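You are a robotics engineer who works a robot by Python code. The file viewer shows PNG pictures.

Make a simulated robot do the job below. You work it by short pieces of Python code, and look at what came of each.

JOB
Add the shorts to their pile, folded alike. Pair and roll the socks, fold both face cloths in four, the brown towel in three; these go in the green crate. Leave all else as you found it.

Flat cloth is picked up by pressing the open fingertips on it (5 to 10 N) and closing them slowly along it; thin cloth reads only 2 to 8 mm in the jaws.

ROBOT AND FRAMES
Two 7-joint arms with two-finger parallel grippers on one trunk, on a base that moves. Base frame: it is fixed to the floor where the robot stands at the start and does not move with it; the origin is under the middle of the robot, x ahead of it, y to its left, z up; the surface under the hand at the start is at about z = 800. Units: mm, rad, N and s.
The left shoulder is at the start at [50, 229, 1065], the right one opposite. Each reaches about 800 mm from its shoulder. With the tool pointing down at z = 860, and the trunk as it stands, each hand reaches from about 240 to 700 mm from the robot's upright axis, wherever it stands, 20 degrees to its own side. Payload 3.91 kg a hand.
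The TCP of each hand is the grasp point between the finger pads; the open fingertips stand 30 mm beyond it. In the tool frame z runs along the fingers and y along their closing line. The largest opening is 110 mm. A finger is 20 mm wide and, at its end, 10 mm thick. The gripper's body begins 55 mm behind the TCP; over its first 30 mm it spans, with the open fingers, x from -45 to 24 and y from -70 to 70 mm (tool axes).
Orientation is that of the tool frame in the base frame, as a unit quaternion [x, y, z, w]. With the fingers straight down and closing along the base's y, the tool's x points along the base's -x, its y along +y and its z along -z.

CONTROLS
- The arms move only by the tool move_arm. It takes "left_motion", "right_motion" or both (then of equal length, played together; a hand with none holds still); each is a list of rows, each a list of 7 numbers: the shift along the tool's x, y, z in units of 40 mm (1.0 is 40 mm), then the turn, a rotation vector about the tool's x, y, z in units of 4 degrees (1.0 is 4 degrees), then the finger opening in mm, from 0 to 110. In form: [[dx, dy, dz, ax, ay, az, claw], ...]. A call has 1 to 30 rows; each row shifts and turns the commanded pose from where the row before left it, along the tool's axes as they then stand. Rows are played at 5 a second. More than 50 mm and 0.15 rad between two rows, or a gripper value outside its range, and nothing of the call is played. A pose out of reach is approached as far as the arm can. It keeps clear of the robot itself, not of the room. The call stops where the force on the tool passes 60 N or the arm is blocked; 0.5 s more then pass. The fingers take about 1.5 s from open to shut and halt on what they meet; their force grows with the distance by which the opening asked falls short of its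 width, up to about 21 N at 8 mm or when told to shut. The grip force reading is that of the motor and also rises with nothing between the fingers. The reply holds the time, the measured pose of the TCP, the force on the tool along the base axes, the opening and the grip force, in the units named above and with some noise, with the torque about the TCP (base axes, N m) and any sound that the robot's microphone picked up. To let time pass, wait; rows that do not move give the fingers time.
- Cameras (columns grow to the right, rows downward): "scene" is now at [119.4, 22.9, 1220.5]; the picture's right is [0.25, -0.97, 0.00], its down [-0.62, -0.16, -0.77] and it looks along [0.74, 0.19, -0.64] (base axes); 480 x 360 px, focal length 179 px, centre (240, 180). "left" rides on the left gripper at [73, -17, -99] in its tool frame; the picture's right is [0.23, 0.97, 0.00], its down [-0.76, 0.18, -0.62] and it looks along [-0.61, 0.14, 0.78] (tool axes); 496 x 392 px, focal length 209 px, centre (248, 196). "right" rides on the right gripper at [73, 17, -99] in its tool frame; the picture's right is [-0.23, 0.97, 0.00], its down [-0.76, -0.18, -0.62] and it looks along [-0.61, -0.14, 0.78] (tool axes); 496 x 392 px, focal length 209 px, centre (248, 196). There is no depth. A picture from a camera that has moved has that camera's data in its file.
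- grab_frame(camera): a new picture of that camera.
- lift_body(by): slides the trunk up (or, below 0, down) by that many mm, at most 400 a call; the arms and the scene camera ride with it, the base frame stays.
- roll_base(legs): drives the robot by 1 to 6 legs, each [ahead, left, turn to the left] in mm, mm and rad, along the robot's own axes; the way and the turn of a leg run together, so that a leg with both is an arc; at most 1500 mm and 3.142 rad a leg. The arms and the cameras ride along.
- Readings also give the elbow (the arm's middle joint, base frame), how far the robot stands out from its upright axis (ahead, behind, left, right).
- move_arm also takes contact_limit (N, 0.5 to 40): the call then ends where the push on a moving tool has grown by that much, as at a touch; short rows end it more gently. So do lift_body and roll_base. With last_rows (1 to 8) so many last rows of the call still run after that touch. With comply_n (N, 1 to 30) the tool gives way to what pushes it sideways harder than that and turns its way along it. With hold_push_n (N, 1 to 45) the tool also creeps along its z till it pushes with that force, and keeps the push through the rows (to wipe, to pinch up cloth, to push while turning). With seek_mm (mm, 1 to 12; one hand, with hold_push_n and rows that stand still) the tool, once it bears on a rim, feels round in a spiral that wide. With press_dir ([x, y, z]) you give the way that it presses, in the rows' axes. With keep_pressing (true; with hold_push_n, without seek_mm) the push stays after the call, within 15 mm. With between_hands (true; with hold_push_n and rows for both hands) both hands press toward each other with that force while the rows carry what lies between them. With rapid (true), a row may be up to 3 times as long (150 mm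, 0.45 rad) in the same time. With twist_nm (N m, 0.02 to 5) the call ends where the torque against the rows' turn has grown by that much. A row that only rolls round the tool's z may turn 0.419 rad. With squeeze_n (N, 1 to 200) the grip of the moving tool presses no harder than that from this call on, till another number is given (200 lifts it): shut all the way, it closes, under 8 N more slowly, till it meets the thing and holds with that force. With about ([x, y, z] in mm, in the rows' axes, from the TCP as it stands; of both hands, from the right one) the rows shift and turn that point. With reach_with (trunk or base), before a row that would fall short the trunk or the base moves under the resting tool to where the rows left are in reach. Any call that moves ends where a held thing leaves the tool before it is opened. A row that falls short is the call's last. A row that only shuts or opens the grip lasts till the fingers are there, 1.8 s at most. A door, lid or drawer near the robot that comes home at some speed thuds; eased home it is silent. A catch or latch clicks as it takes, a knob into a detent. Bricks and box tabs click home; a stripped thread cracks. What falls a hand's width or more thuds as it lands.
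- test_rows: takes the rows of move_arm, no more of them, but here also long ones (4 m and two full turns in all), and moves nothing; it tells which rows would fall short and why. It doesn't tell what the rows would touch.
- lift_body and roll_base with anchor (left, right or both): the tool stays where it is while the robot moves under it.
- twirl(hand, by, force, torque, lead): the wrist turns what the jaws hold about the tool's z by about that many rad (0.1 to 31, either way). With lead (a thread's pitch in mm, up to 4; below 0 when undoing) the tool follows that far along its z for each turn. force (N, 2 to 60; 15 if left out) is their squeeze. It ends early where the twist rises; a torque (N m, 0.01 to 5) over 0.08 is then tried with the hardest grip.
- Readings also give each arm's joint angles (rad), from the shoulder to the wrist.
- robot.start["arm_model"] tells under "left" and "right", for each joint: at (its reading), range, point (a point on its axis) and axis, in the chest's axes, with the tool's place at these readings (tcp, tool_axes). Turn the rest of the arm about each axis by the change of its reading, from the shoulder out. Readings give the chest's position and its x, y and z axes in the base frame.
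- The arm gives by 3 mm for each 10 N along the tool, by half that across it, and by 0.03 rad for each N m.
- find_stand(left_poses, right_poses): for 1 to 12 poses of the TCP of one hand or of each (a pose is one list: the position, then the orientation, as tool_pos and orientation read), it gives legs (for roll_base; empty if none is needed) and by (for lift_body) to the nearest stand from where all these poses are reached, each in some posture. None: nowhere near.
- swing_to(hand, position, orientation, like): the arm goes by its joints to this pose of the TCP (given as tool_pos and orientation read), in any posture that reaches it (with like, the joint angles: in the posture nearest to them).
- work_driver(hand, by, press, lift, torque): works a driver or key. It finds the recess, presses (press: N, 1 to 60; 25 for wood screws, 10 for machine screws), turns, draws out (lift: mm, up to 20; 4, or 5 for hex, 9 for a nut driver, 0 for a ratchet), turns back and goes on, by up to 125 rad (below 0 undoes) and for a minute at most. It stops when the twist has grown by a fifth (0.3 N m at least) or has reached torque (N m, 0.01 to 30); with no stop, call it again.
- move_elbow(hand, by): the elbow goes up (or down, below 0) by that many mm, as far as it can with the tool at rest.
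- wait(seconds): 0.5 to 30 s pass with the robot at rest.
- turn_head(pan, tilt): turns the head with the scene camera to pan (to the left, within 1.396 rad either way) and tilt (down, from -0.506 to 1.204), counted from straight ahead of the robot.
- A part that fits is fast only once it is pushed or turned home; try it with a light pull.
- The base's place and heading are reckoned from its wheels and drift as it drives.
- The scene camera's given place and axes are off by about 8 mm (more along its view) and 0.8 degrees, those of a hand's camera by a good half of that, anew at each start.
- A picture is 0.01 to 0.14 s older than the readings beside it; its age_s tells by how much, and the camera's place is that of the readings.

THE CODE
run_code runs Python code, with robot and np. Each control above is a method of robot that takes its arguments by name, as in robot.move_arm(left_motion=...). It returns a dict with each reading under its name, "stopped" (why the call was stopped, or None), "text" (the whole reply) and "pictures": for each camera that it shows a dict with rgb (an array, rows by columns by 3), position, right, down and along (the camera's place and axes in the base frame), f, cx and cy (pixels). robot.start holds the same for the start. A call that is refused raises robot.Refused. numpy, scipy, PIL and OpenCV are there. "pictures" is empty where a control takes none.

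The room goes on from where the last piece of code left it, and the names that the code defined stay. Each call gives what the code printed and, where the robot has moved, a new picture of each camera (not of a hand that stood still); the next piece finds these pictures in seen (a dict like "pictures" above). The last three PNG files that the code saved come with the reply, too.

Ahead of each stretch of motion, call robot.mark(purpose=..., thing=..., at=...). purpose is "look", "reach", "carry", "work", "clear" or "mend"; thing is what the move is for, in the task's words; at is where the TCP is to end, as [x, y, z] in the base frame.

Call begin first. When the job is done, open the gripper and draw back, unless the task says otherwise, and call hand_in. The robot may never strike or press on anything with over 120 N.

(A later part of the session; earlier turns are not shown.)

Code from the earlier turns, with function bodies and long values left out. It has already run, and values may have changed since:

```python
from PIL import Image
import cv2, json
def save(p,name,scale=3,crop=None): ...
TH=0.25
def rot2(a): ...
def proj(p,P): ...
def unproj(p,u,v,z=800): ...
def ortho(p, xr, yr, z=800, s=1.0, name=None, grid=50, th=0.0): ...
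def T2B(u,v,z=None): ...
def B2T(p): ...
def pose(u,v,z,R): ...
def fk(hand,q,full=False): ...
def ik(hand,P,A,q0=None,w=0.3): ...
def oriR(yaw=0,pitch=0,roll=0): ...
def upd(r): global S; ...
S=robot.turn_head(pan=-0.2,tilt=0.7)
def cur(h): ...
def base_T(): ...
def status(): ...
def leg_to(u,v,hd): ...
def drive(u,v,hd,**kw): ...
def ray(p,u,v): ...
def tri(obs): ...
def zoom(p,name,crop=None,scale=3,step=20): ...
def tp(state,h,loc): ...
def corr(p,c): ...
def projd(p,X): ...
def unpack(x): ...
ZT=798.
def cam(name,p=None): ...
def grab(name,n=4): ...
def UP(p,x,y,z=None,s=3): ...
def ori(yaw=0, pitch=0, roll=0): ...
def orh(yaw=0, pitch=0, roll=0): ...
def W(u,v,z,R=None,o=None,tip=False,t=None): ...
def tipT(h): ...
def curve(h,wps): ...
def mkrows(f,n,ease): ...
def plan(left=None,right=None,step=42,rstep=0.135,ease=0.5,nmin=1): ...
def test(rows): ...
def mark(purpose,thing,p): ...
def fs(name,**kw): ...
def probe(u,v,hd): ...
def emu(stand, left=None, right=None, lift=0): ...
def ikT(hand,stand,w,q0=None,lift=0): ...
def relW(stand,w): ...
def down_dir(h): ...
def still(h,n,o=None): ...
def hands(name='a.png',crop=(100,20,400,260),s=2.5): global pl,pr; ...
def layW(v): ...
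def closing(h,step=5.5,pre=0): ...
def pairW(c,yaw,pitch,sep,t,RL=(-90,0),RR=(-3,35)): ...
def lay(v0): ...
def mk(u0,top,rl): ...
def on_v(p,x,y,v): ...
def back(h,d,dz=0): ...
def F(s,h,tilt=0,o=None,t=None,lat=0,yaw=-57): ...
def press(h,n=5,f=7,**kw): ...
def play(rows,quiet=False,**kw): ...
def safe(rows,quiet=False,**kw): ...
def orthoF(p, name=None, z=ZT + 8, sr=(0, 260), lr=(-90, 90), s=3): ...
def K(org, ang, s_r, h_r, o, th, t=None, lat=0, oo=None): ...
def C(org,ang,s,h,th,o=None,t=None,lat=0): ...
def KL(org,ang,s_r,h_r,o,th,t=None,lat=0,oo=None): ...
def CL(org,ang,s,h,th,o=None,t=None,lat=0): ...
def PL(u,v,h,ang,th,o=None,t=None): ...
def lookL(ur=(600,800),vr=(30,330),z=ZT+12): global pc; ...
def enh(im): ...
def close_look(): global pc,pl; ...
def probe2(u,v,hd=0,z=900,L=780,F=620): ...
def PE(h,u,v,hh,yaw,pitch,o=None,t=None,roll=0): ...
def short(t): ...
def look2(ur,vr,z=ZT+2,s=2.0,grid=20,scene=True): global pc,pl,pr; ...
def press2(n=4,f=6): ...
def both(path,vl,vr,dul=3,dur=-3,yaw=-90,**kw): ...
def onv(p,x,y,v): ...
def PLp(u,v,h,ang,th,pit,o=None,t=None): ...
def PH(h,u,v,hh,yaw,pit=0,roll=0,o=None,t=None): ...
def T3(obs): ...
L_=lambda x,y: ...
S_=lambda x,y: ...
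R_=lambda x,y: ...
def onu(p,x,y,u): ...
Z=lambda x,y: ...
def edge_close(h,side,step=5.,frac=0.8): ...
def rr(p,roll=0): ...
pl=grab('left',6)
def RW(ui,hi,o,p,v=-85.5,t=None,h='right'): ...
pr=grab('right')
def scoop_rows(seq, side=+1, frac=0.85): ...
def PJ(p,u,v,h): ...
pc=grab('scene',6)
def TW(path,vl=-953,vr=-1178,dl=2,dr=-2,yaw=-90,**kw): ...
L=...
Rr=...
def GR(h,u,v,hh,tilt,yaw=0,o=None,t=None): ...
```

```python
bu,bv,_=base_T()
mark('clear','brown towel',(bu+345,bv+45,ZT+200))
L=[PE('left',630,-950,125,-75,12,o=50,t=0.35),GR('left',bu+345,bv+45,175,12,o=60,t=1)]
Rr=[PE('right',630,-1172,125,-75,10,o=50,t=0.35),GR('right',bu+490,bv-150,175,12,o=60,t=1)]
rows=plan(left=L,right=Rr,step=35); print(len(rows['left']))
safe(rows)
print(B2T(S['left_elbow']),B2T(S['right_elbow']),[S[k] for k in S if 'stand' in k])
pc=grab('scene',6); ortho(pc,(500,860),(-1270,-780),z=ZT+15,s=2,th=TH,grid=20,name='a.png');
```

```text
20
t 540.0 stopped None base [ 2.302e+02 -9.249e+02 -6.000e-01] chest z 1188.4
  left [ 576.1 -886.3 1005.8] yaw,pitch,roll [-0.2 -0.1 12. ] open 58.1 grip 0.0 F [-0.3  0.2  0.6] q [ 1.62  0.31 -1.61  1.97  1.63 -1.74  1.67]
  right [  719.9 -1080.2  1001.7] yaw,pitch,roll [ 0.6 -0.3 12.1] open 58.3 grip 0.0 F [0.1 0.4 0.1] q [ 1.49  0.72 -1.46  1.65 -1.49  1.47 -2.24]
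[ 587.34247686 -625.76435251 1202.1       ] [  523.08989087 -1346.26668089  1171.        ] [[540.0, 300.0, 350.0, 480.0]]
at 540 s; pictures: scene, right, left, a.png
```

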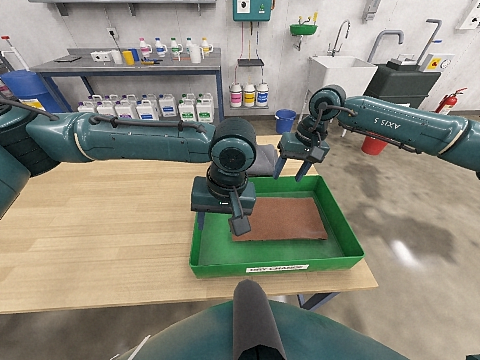

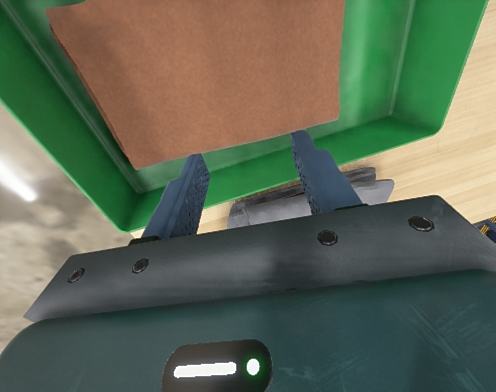

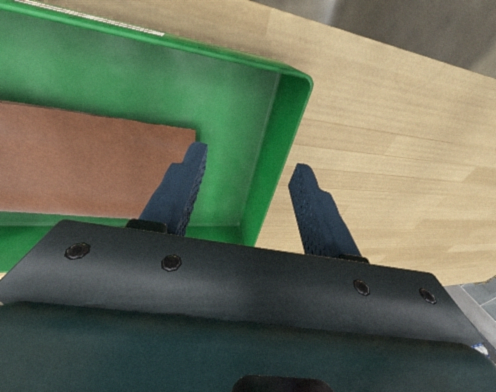

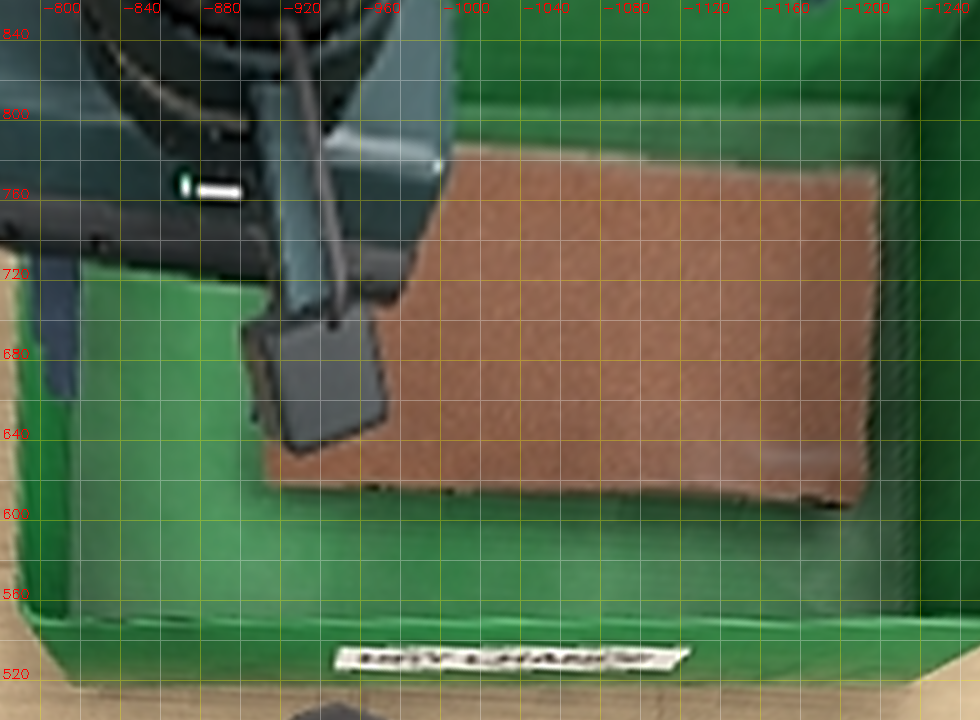

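```python
mark('reach','face cloths',(567,465,ZT+205))
drive(222,420,0)
look2((470,880),(380,660),z=ZT+15,s=2.0,grid=20)
Image.fromarray(cv2.resize(pc['rgb'],None,fx=2.5,fy=2.5,interpolation=cv2.INTER_CUBIC)).save('a.png')
Image.fromarray(np.hstack([zoom(pl,None,(100,0,496,260),2.2),zoom(pr,None,(100,0,496,260),2.2)])).save('b.png')
```

```text
t 551.9 stopped None base [238.5 457.6  -1.3] chest z 1188.2
  left [ 581.2  490.7 1006.2] yaw,pitch,roll [-0.6 -0.  12.1] open 58.1 grip 0.0 F [0.8 0.5 0.2] q [ 1.62  0.31 -1.61  1.97  1.63 -1.74  1.67]
  right [ 724.9  296.2 1001.6] yaw,pitch,roll [ 0.3 -0.3 12. ] open 58.3 grip 0.0 F [0.2 0.3 0. ] q [ 1.49  0.72 -1.46  1.65 -1.5   1.47 -2.23]
at 552 s; pictures: scene, right, left, o1.png, a.png, b.png
```

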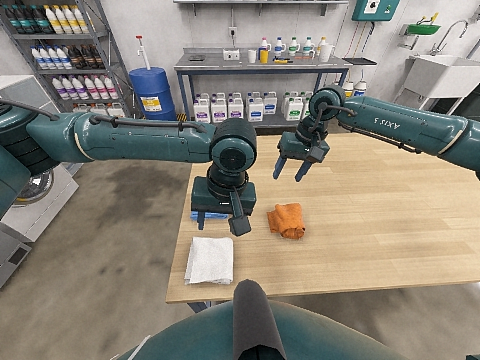

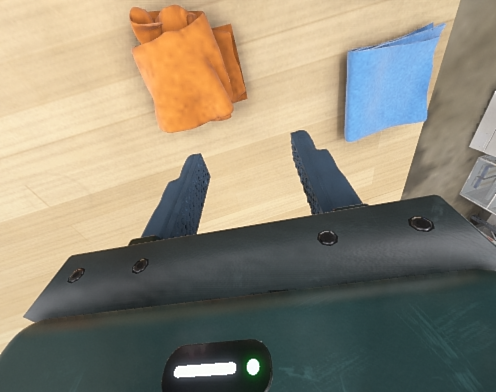

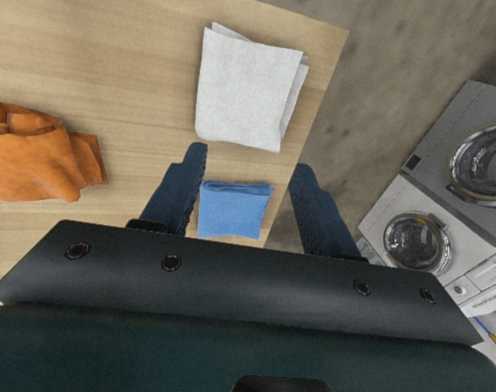

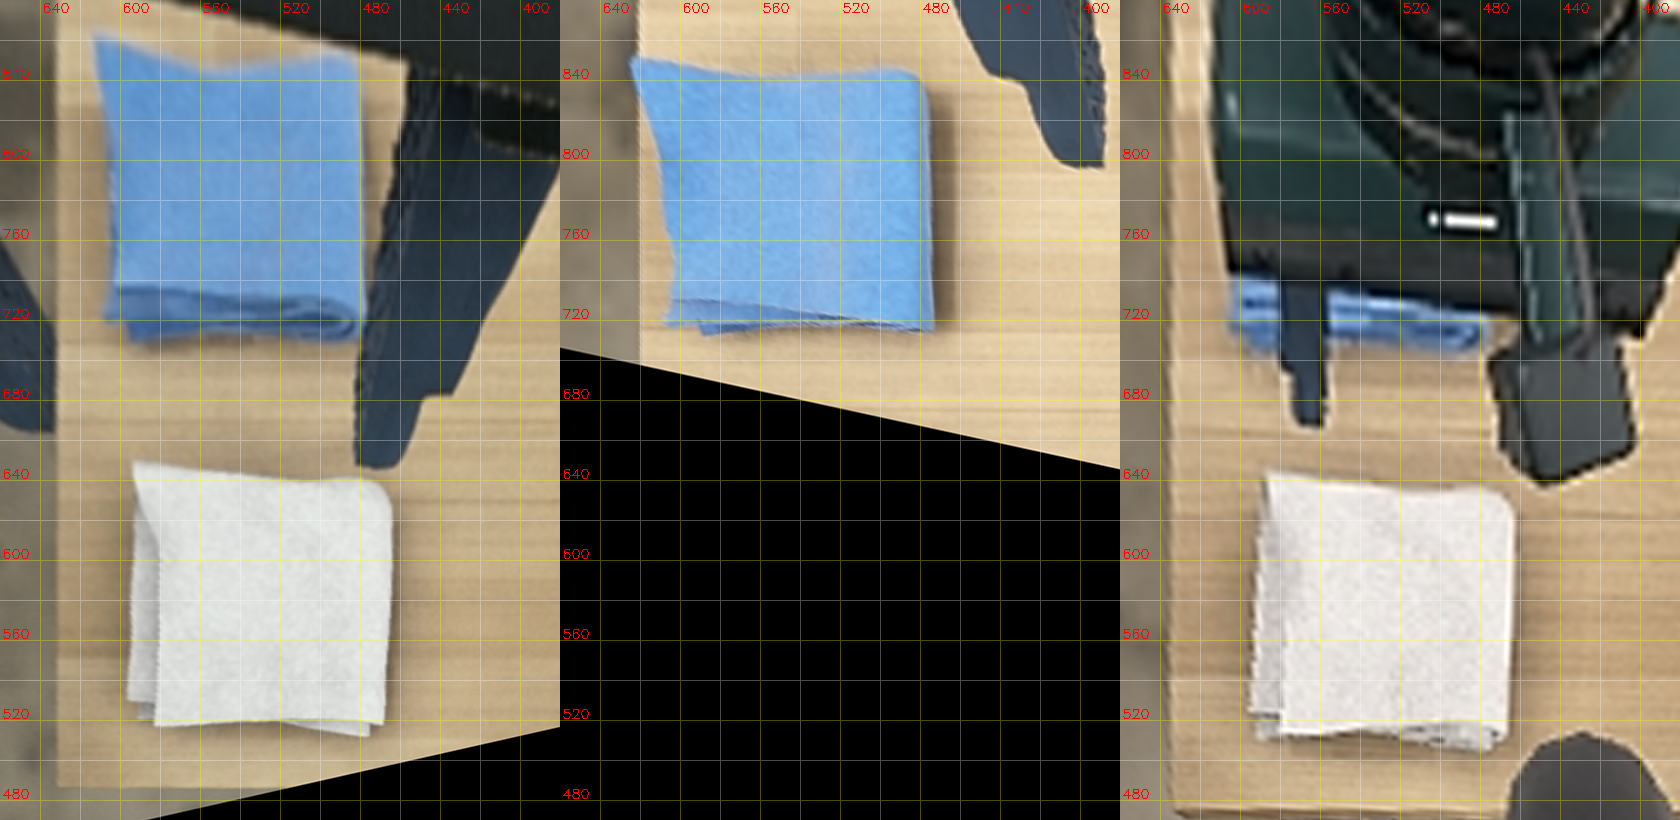

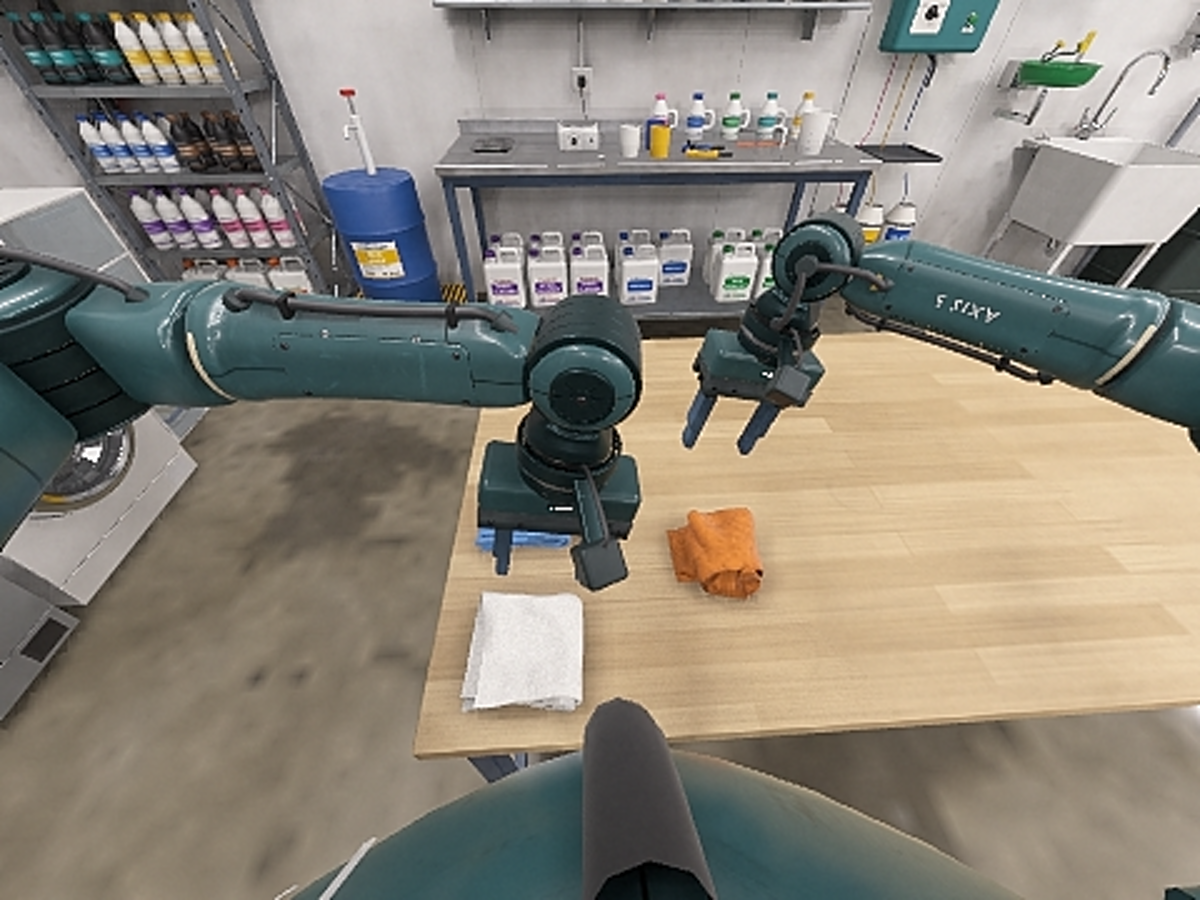

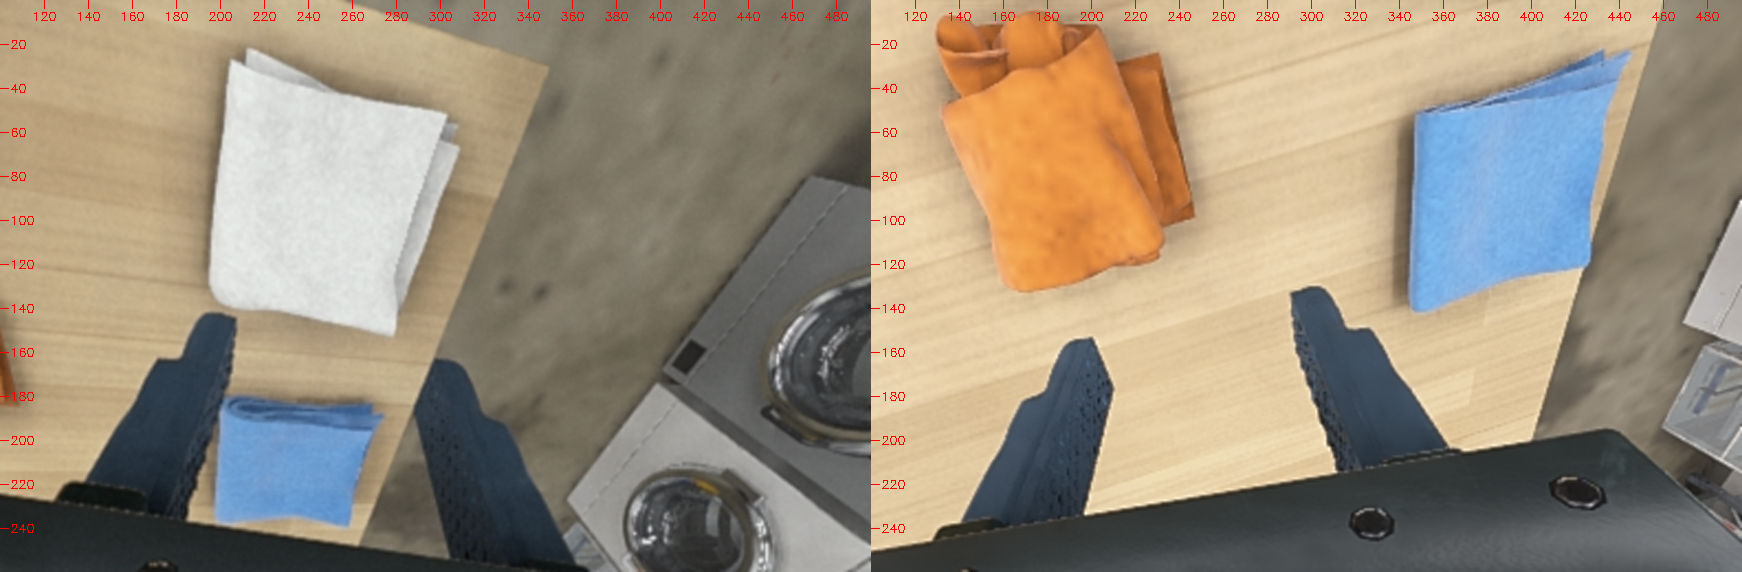

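```python
mark('reach','face cloths',(578,471,ZT+45))
L=[GR('left',578,476,70,22,yaw=-2,o=56,t=0.7),GR('left',578,483,20,24,yaw=-2,o=56,t=1)]
Rr=[GR('right',772,455,85,21,yaw=1,o=56,t=0.66),GR('right',780,492,20,24,yaw=2,o=56,t=1)]
rows=plan(left=L,right=Rr,step=30); print(len(rows['left']))
safe(rows)
hands('a.png',crop=(130,20,400,260),s=3)
print(down_dir('left'),down_dir('right'))
```

```text
12
t 554.8 stopped None base [238.5 457.4  -1.3] chest z 1189.0
  left [577.4 469.9 848.5] yaw,pitch,roll [-2.   0.8 24.1] open 55.0 grip 0.1 F [0.5 1.2 0.4] q [ 1.38  0.05 -1.92  1.68  1.38 -1.66  1.68]
  right [780.1 479.6 845.7] yaw,pitch,roll [ 2.  -0.9 24. ] open 55.2 grip 0.1 F [0.1 0.2 0.1] q [ 1.2   0.14 -1.49  0.98 -1.57  1.1  -2.44]
[-0.0006161152135449321, -0.4093045399489705, 0.9123976183546323] [-0.0016374261982186403, -0.40739083741939225, 0.9132524428777464]
at 555 s; pictures: scene, right, left, a.png
```

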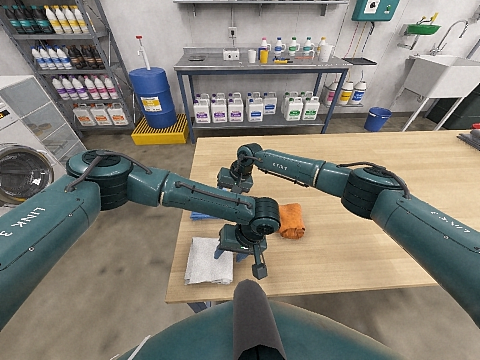

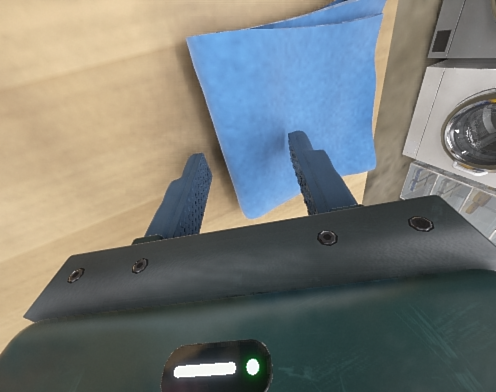

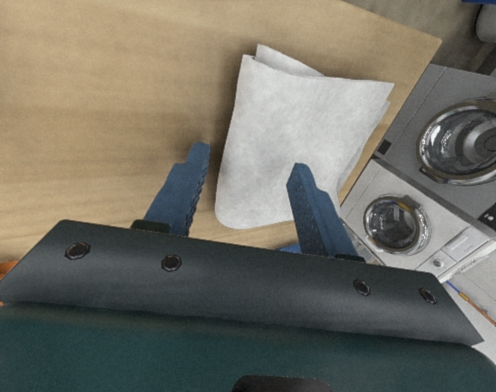

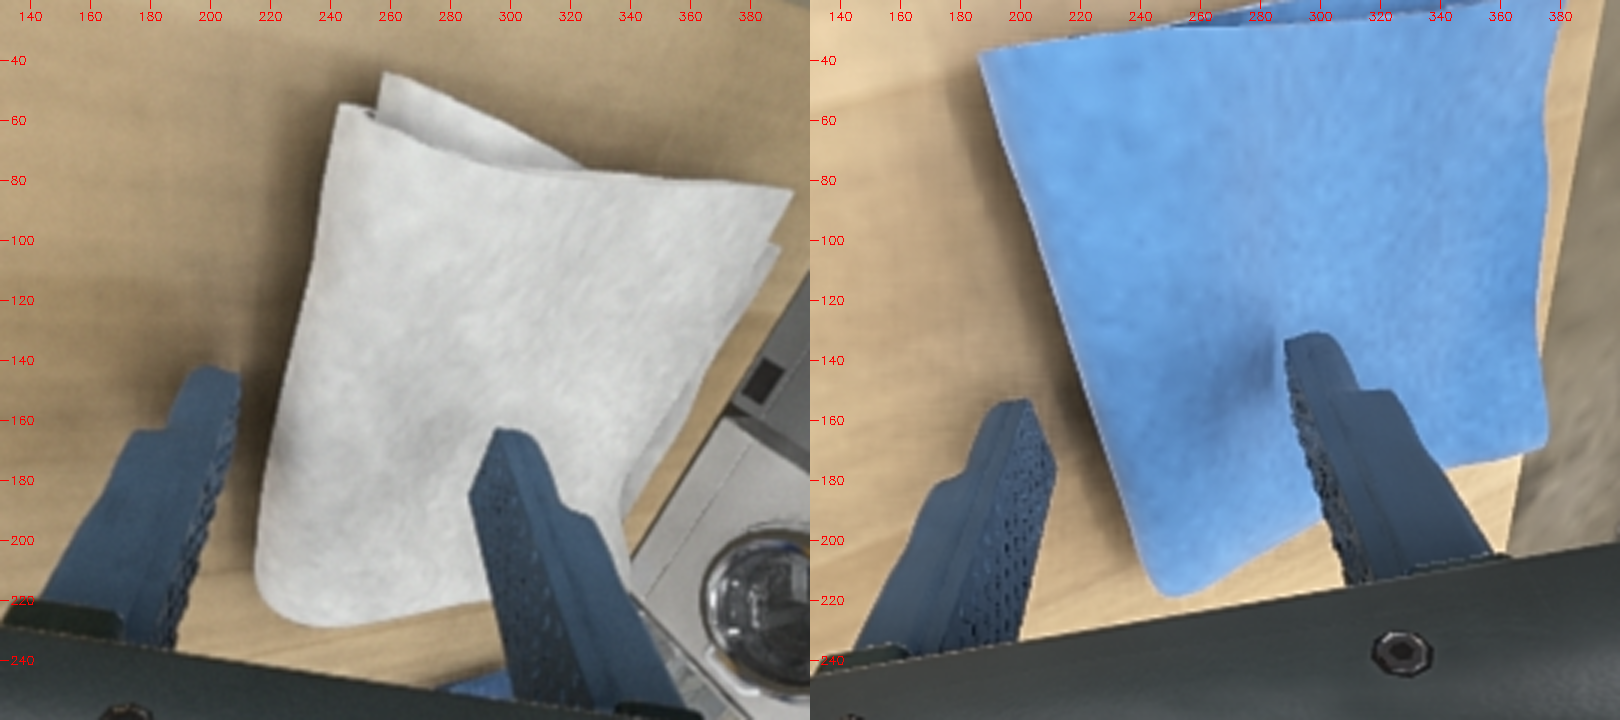

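```python
press2(4,5)
rows=scoop_rows([(56,24),(50,24),(44,24),(38,25),(32,26),(26,27.5),(20,29),(15,30)],frac=0.9)
play({'left':rows,'right':rows},hold_push_n=6)
hands('a.png',crop=(130,20,400,260),s=3)
```

```text
pressed left [577.9 485.6 814.6] [0.6, 1.3, 1.0]
pressed right [780.2 494.1 811.4] [2.3, -0.8, 2.5]
t 558.7 stopped None base [238.5 457.4  -1.3] chest z 1189.0
  left [578.2 488.  835. ] yaw,pitch,roll [-2.4  1.3 30.3] open 11.7 grip 20.9 F [ 1.6 -0.9  6.6] q [ 1.36  0.04 -1.98  1.63  1.37 -1.71  1.66]
  right [780.1 497.2 831.7] yaw,pitch,roll [ 2.3 -1.  30.4] open 11.9 grip 21.0 F [-0.2 -0.8  5.9] q [ 1.14  0.11 -1.44  0.92 -1.52  1.03 -2.54]
at 559 s; pictures: scene, right, left, a.png
```

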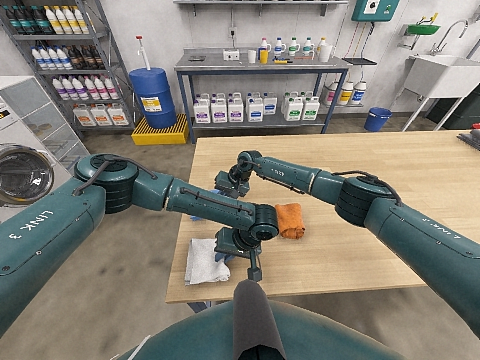

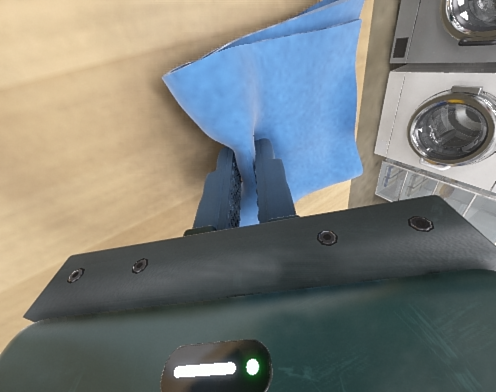

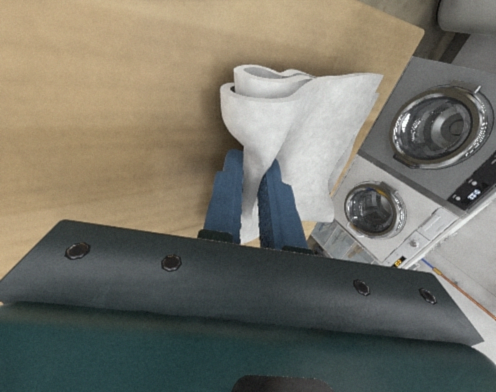

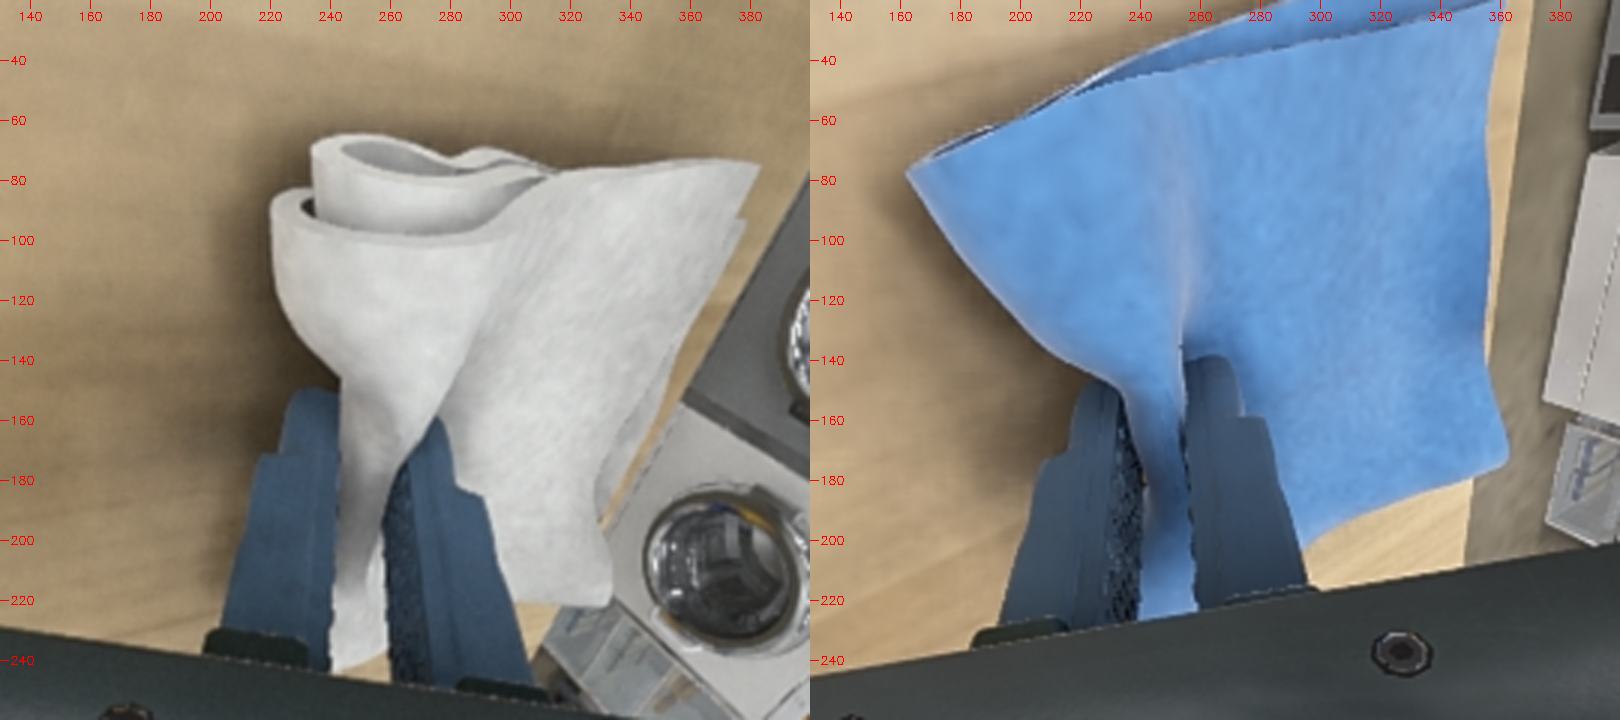

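```python
mark('carry','face cloths',(578,510,ZT+155))
L=[GR('left',578,508,50,30,yaw=-2,t=0.42),GR('left',578,525,130,30,yaw=-2,t=1)]
Rr=[GR('right',780,515,50,30,yaw=2,t=0.42),GR('right',780,525,130,30,yaw=2,t=1)]
safe(plan(left=L,right=Rr,step=20))
hands('a.png',crop=(130,0,400,260),s=3)
pc=grab('scene',6); zoom(pc,'c.png',(150,130,320,300),6)
```

```text
t 561.0 stopped None base [238.5 457.4  -1.3] chest z 1191.3
  left [577.6 511.  954.3] yaw,pitch,roll [-2.2  1.  29.8] open 11.0 grip 20.1 F [1.  0.8 0.3] q [ 1.67  0.14 -1.9   1.87  1.64 -1.76  1.7 ]
  right [780.  510.5 950.8] yaw,pitch,roll [ 2.3 -1.1 29.6] open 11.4 grip 20.5 F [ 0.3  0.3 -0.2] q [ 1.33  0.15 -1.4   1.1  -1.5   1.19 -2.33]
at 562 s; pictures: scene, right, left, a.png, c.png
```

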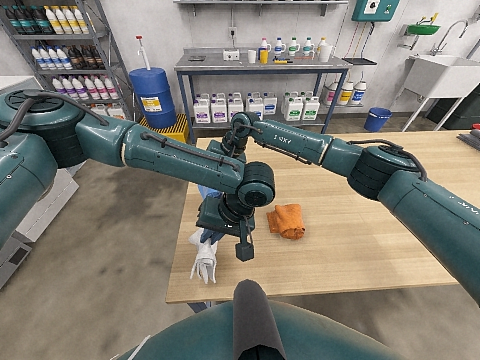

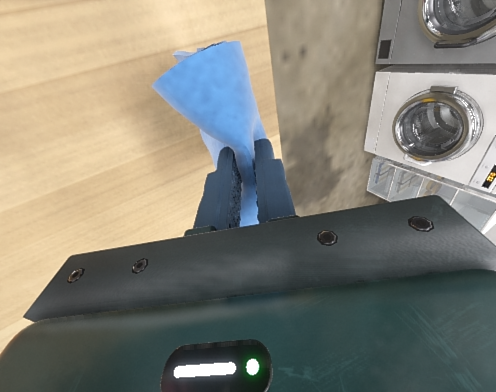

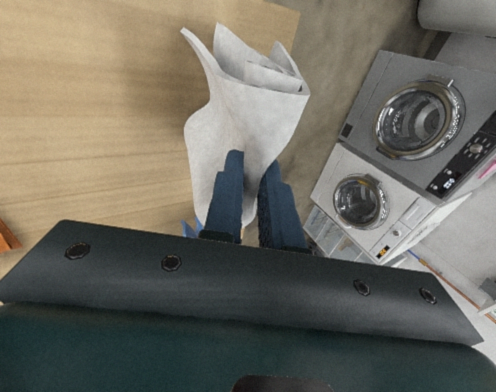

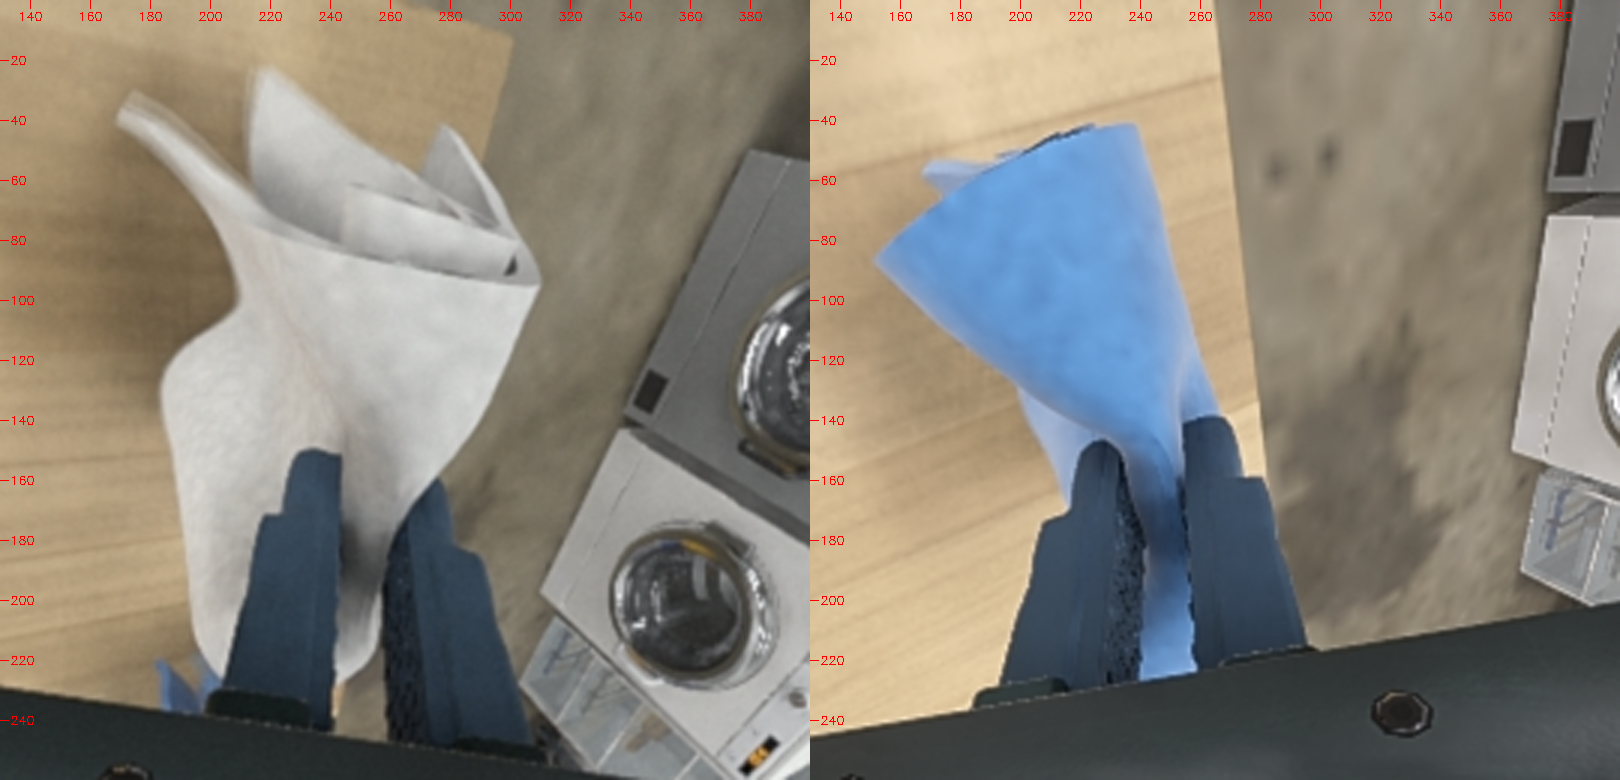

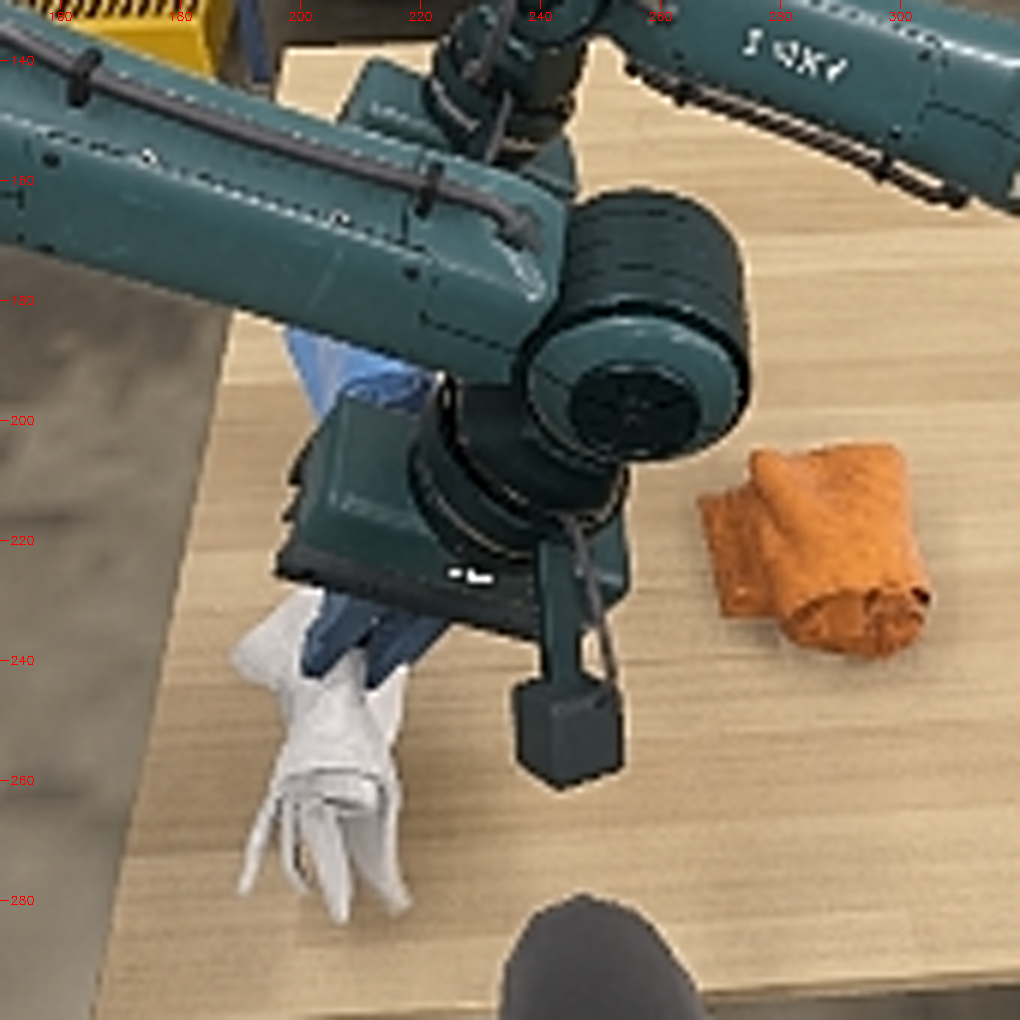

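```python
print(tipT('left'))
for a,b in [((170,38),(218,281)),((219,23),(207,283)),((277,42),(190,278)),((277,42),(200,277)),((184,130),(217,245))]:
    print(a,b,T3([(pl,*a),(pc,*b)]))
for su in (235,200,170):
    for h,v in (('left',-990),('right',-1140)):
        seq=[PE(h,u,v,hh,-90,p) for u,hh,p in [(740,230,35),(845,200,45),(800,140,50),(720,72,48),(672,45,38),(650,60,35),(640,150,20)]]
        other='right' if h=='left' else 'left'
        oseq=[PE(other,700,-1300 if other=='right' else -750,230,-90,30)]*len(seq)
        print(su,h,short(emu((su,-990,0),**{h:seq,other:oseq})))
```

```text
[578.01548677 525.9157236  928.27977844]
(170, 38) (218, 281) (array([528.4, 511.5, -26.1]), [(np.float64(-2.4), np.float64(-2.2)), (np.float64(-0.7), np.float64(-0.6))])
(219, 23) (207, 283) (array([507.7, 533.2,  37.5]), [(np.float64(-2.4), np.float64(-3.7)), (np.float64(-0.7), np.float64(-0.9))])
(277, 42) (190, 278) (array([511.3, 569. ,  68.6]), [(np.float64(-0.6), np.float64(-1.8)), (np.float64(-0.2), np.float64(-0.5))])
(277, 42) (200, 277) (array([506.2, 541.4, 102.2]), [(np.float64(-3.3), np.float64(-12.2)), (np.float64(-1.1), np.float64(-2.7))])
(184, 130) (217, 245) (array([594.6, 507.3,  46.4]), [(np.float64(1.3), np.float64(5.2)), (np.float64(0.2), np.float64(1.7))])
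235 left every row is in reach
235 right every row is in reach
200 left every row is in reach
200 right every row is in reach
170 left every row is in reach
170 right every row is in reach
at 563 s; pictures: scene
```

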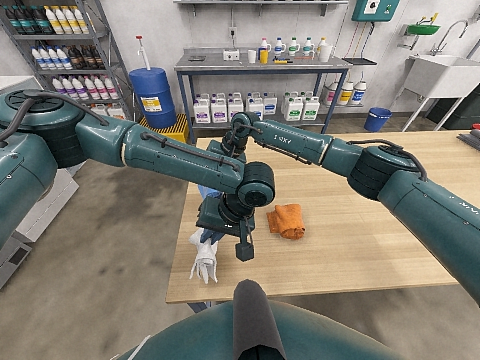

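```python
bu,bv,_=base_T()
mark('carry','face cloths',(720,-930,ZT+255))
L=[GR('left',660,555,200,32,yaw=-45,t=0.5),GR('left',bu+520,bv+75,230,35,yaw=-90,t=1)]
Rr=[GR('right',775,370,200,32,yaw=-45,t=0.5),GR('right',bu+520,bv-200,230,35,yaw=-90,t=1)]
rows=plan(left=L,right=Rr,step=28,rstep=0.1); print(len(rows['left']))
safe(rows)
pc=grab('scene',6); zoom(pc,'c.png',(150,100,370,260),5)
hands('a.png',crop=(130,0,400,260),s=3)
```

```text
21
t 567.6 stopped None base [238.5 457.4  -1.3] chest z 1188.7
  left [ 741.4  532.4 1057.2] yaw,pitch,roll [-89.9  35.   -0.2] open 10.6 grip 18.6 F [ 0.1  1.1 -0.2] q [ 1.93  0.52 -1.9   1.96  1.18 -1.25 -0.01]
  right [ 742.   257.9 1051.3] yaw,pitch,roll [-89.8  35.   -0. ] open 11.0 grip 19.1 F [ 0.4  0.3 -0.5] q [ 1.46  0.87 -1.38  2.05 -2.14  1.44 -0.42]
at 568 s; pictures: scene, right, left, c.png, a.png
```

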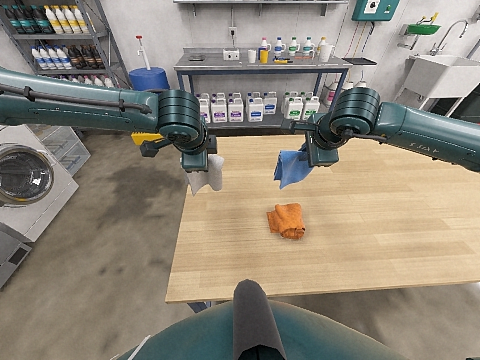

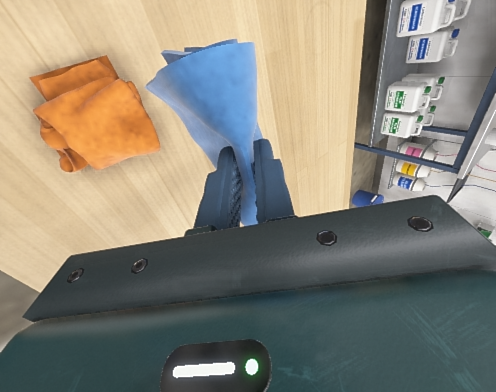

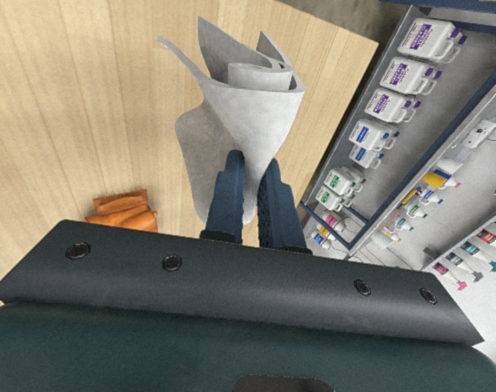

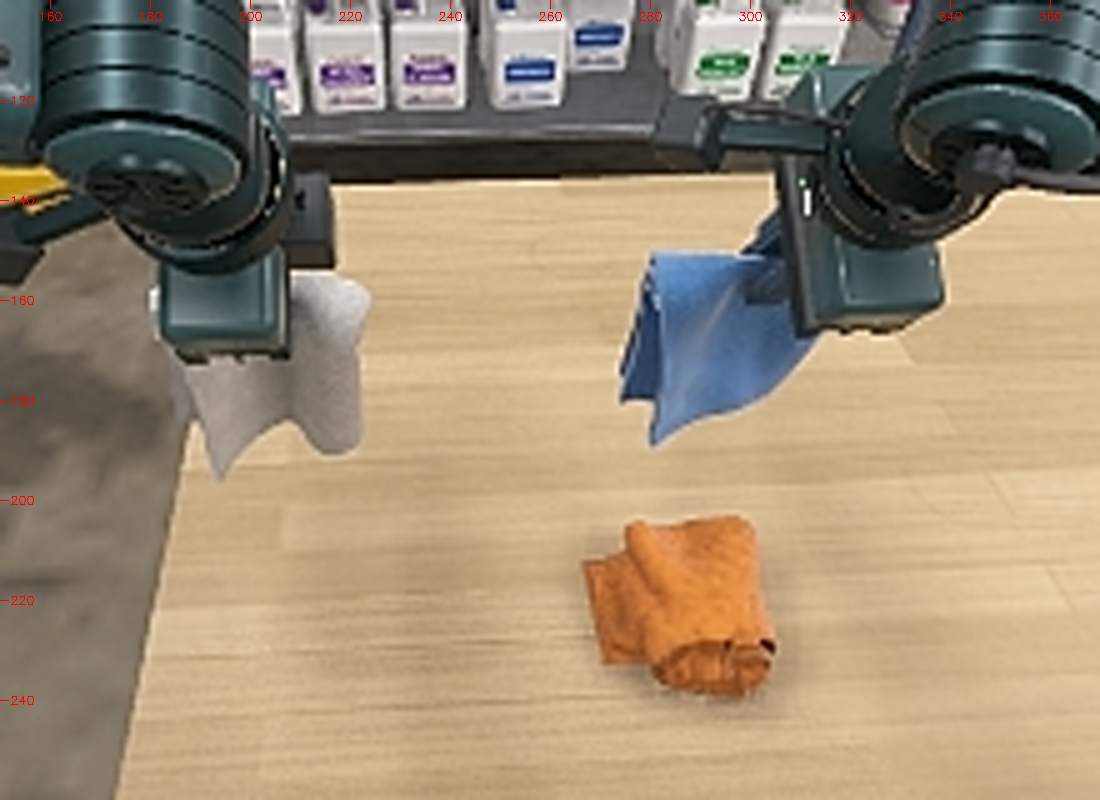

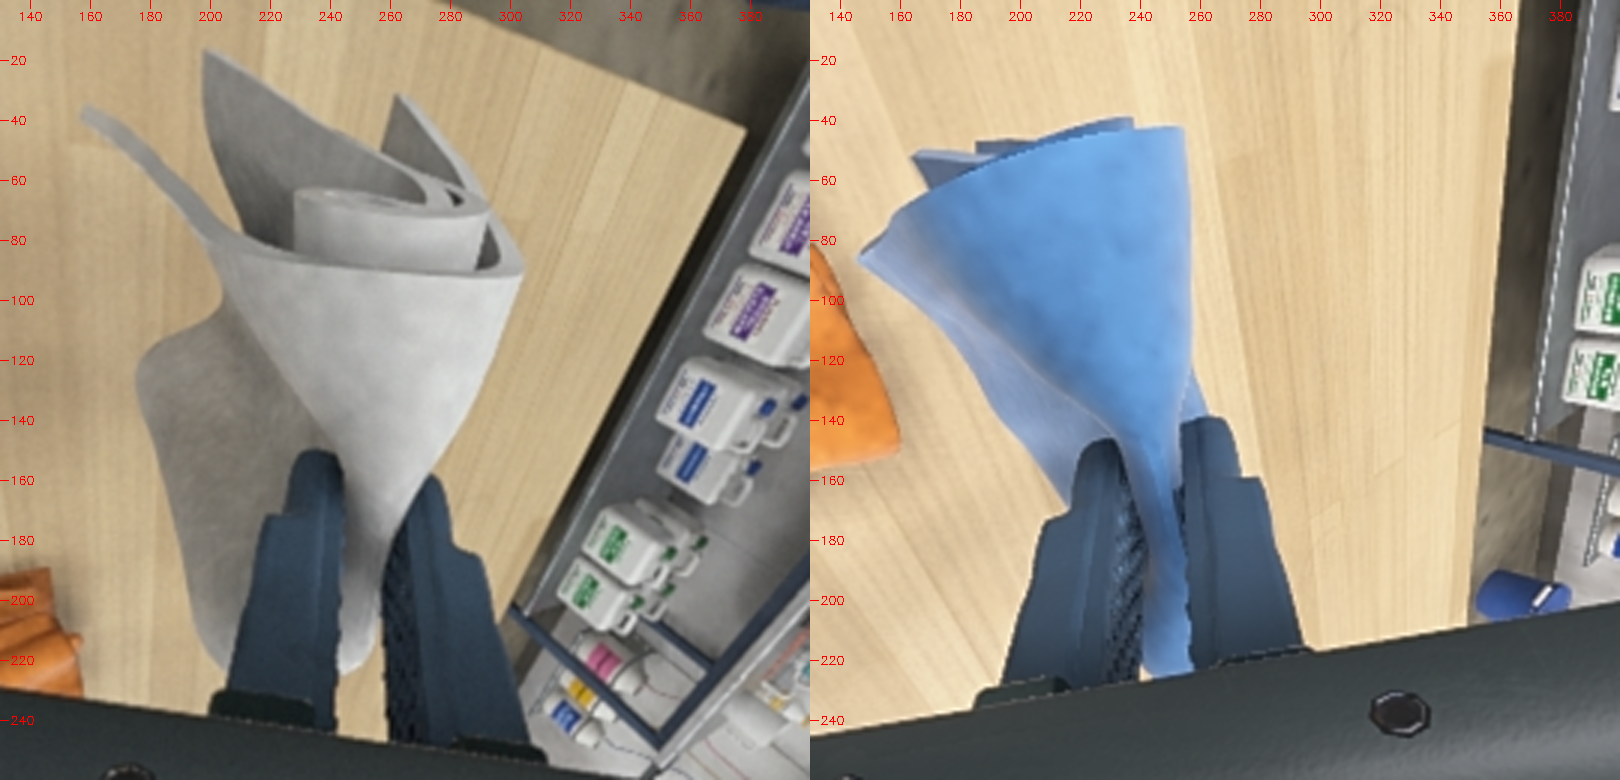

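```python
print(tipT('left'),T3([(pl,158,37),(pc,194,196)]),T3([(pl,176,125),(pc,219,190)]))
print(tipT('right'),T3([(pr,165,52),(pc,281,189)]))
drive(215,-990,0)
look2((480,960),(-1290,-780),z=ZT+17,s=1.4,grid=20)
zoom(pc,'a.png',(140,100,380,290),5)
Image.fromarray(np.hstack([zoom(pl,None,(0,0,400,260),2.2),zoom(pr,None,(0,0,400,260),2.2)])).save('b.png')
```

```text
[ 758.57282508  532.31015366 1032.62008912] (array([741.5, 581.2,  97.7]), [(np.float64(0.3), np.float64(0.5)), (np.float64(-0.1), np.float64(0.1))]) (array([758.6, 502.8,  99.9]), [(np.float64(1.5), np.float64(1.6)), (np.float64(-0.4), np.float64(0.6))])
[ 759.18912236  257.93170141 1026.72382441] (array([762.2, 309.5, 100.8]), [(np.float64(-1.6), np.float64(18.1)), (np.float64(-4.2), np.float64(-2.0))])
t 581.3 stopped None base [ 2.125e+02 -9.927e+02 -1.000e-01] chest z 1188.7
  left [ 712.6 -906.6 1057. ] yaw,pitch,roll [-89.   35.    0.4] open 10.6 grip 18.7 F [ 0.1  1.3 -0.3] q [ 1.93  0.52 -1.9   1.96  1.18 -1.25 -0.01]
  right [  717.2 -1180.9  1051.8] yaw,pitch,roll [-89.1  34.9   0.7] open 11.0 grip 19.0 F [ 0.1  0.1 -0.4] q [ 1.46  0.87 -1.38  2.05 -2.14  1.44 -0.42]
at 582 s; pictures: scene, right, left, a.png, b.png
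```

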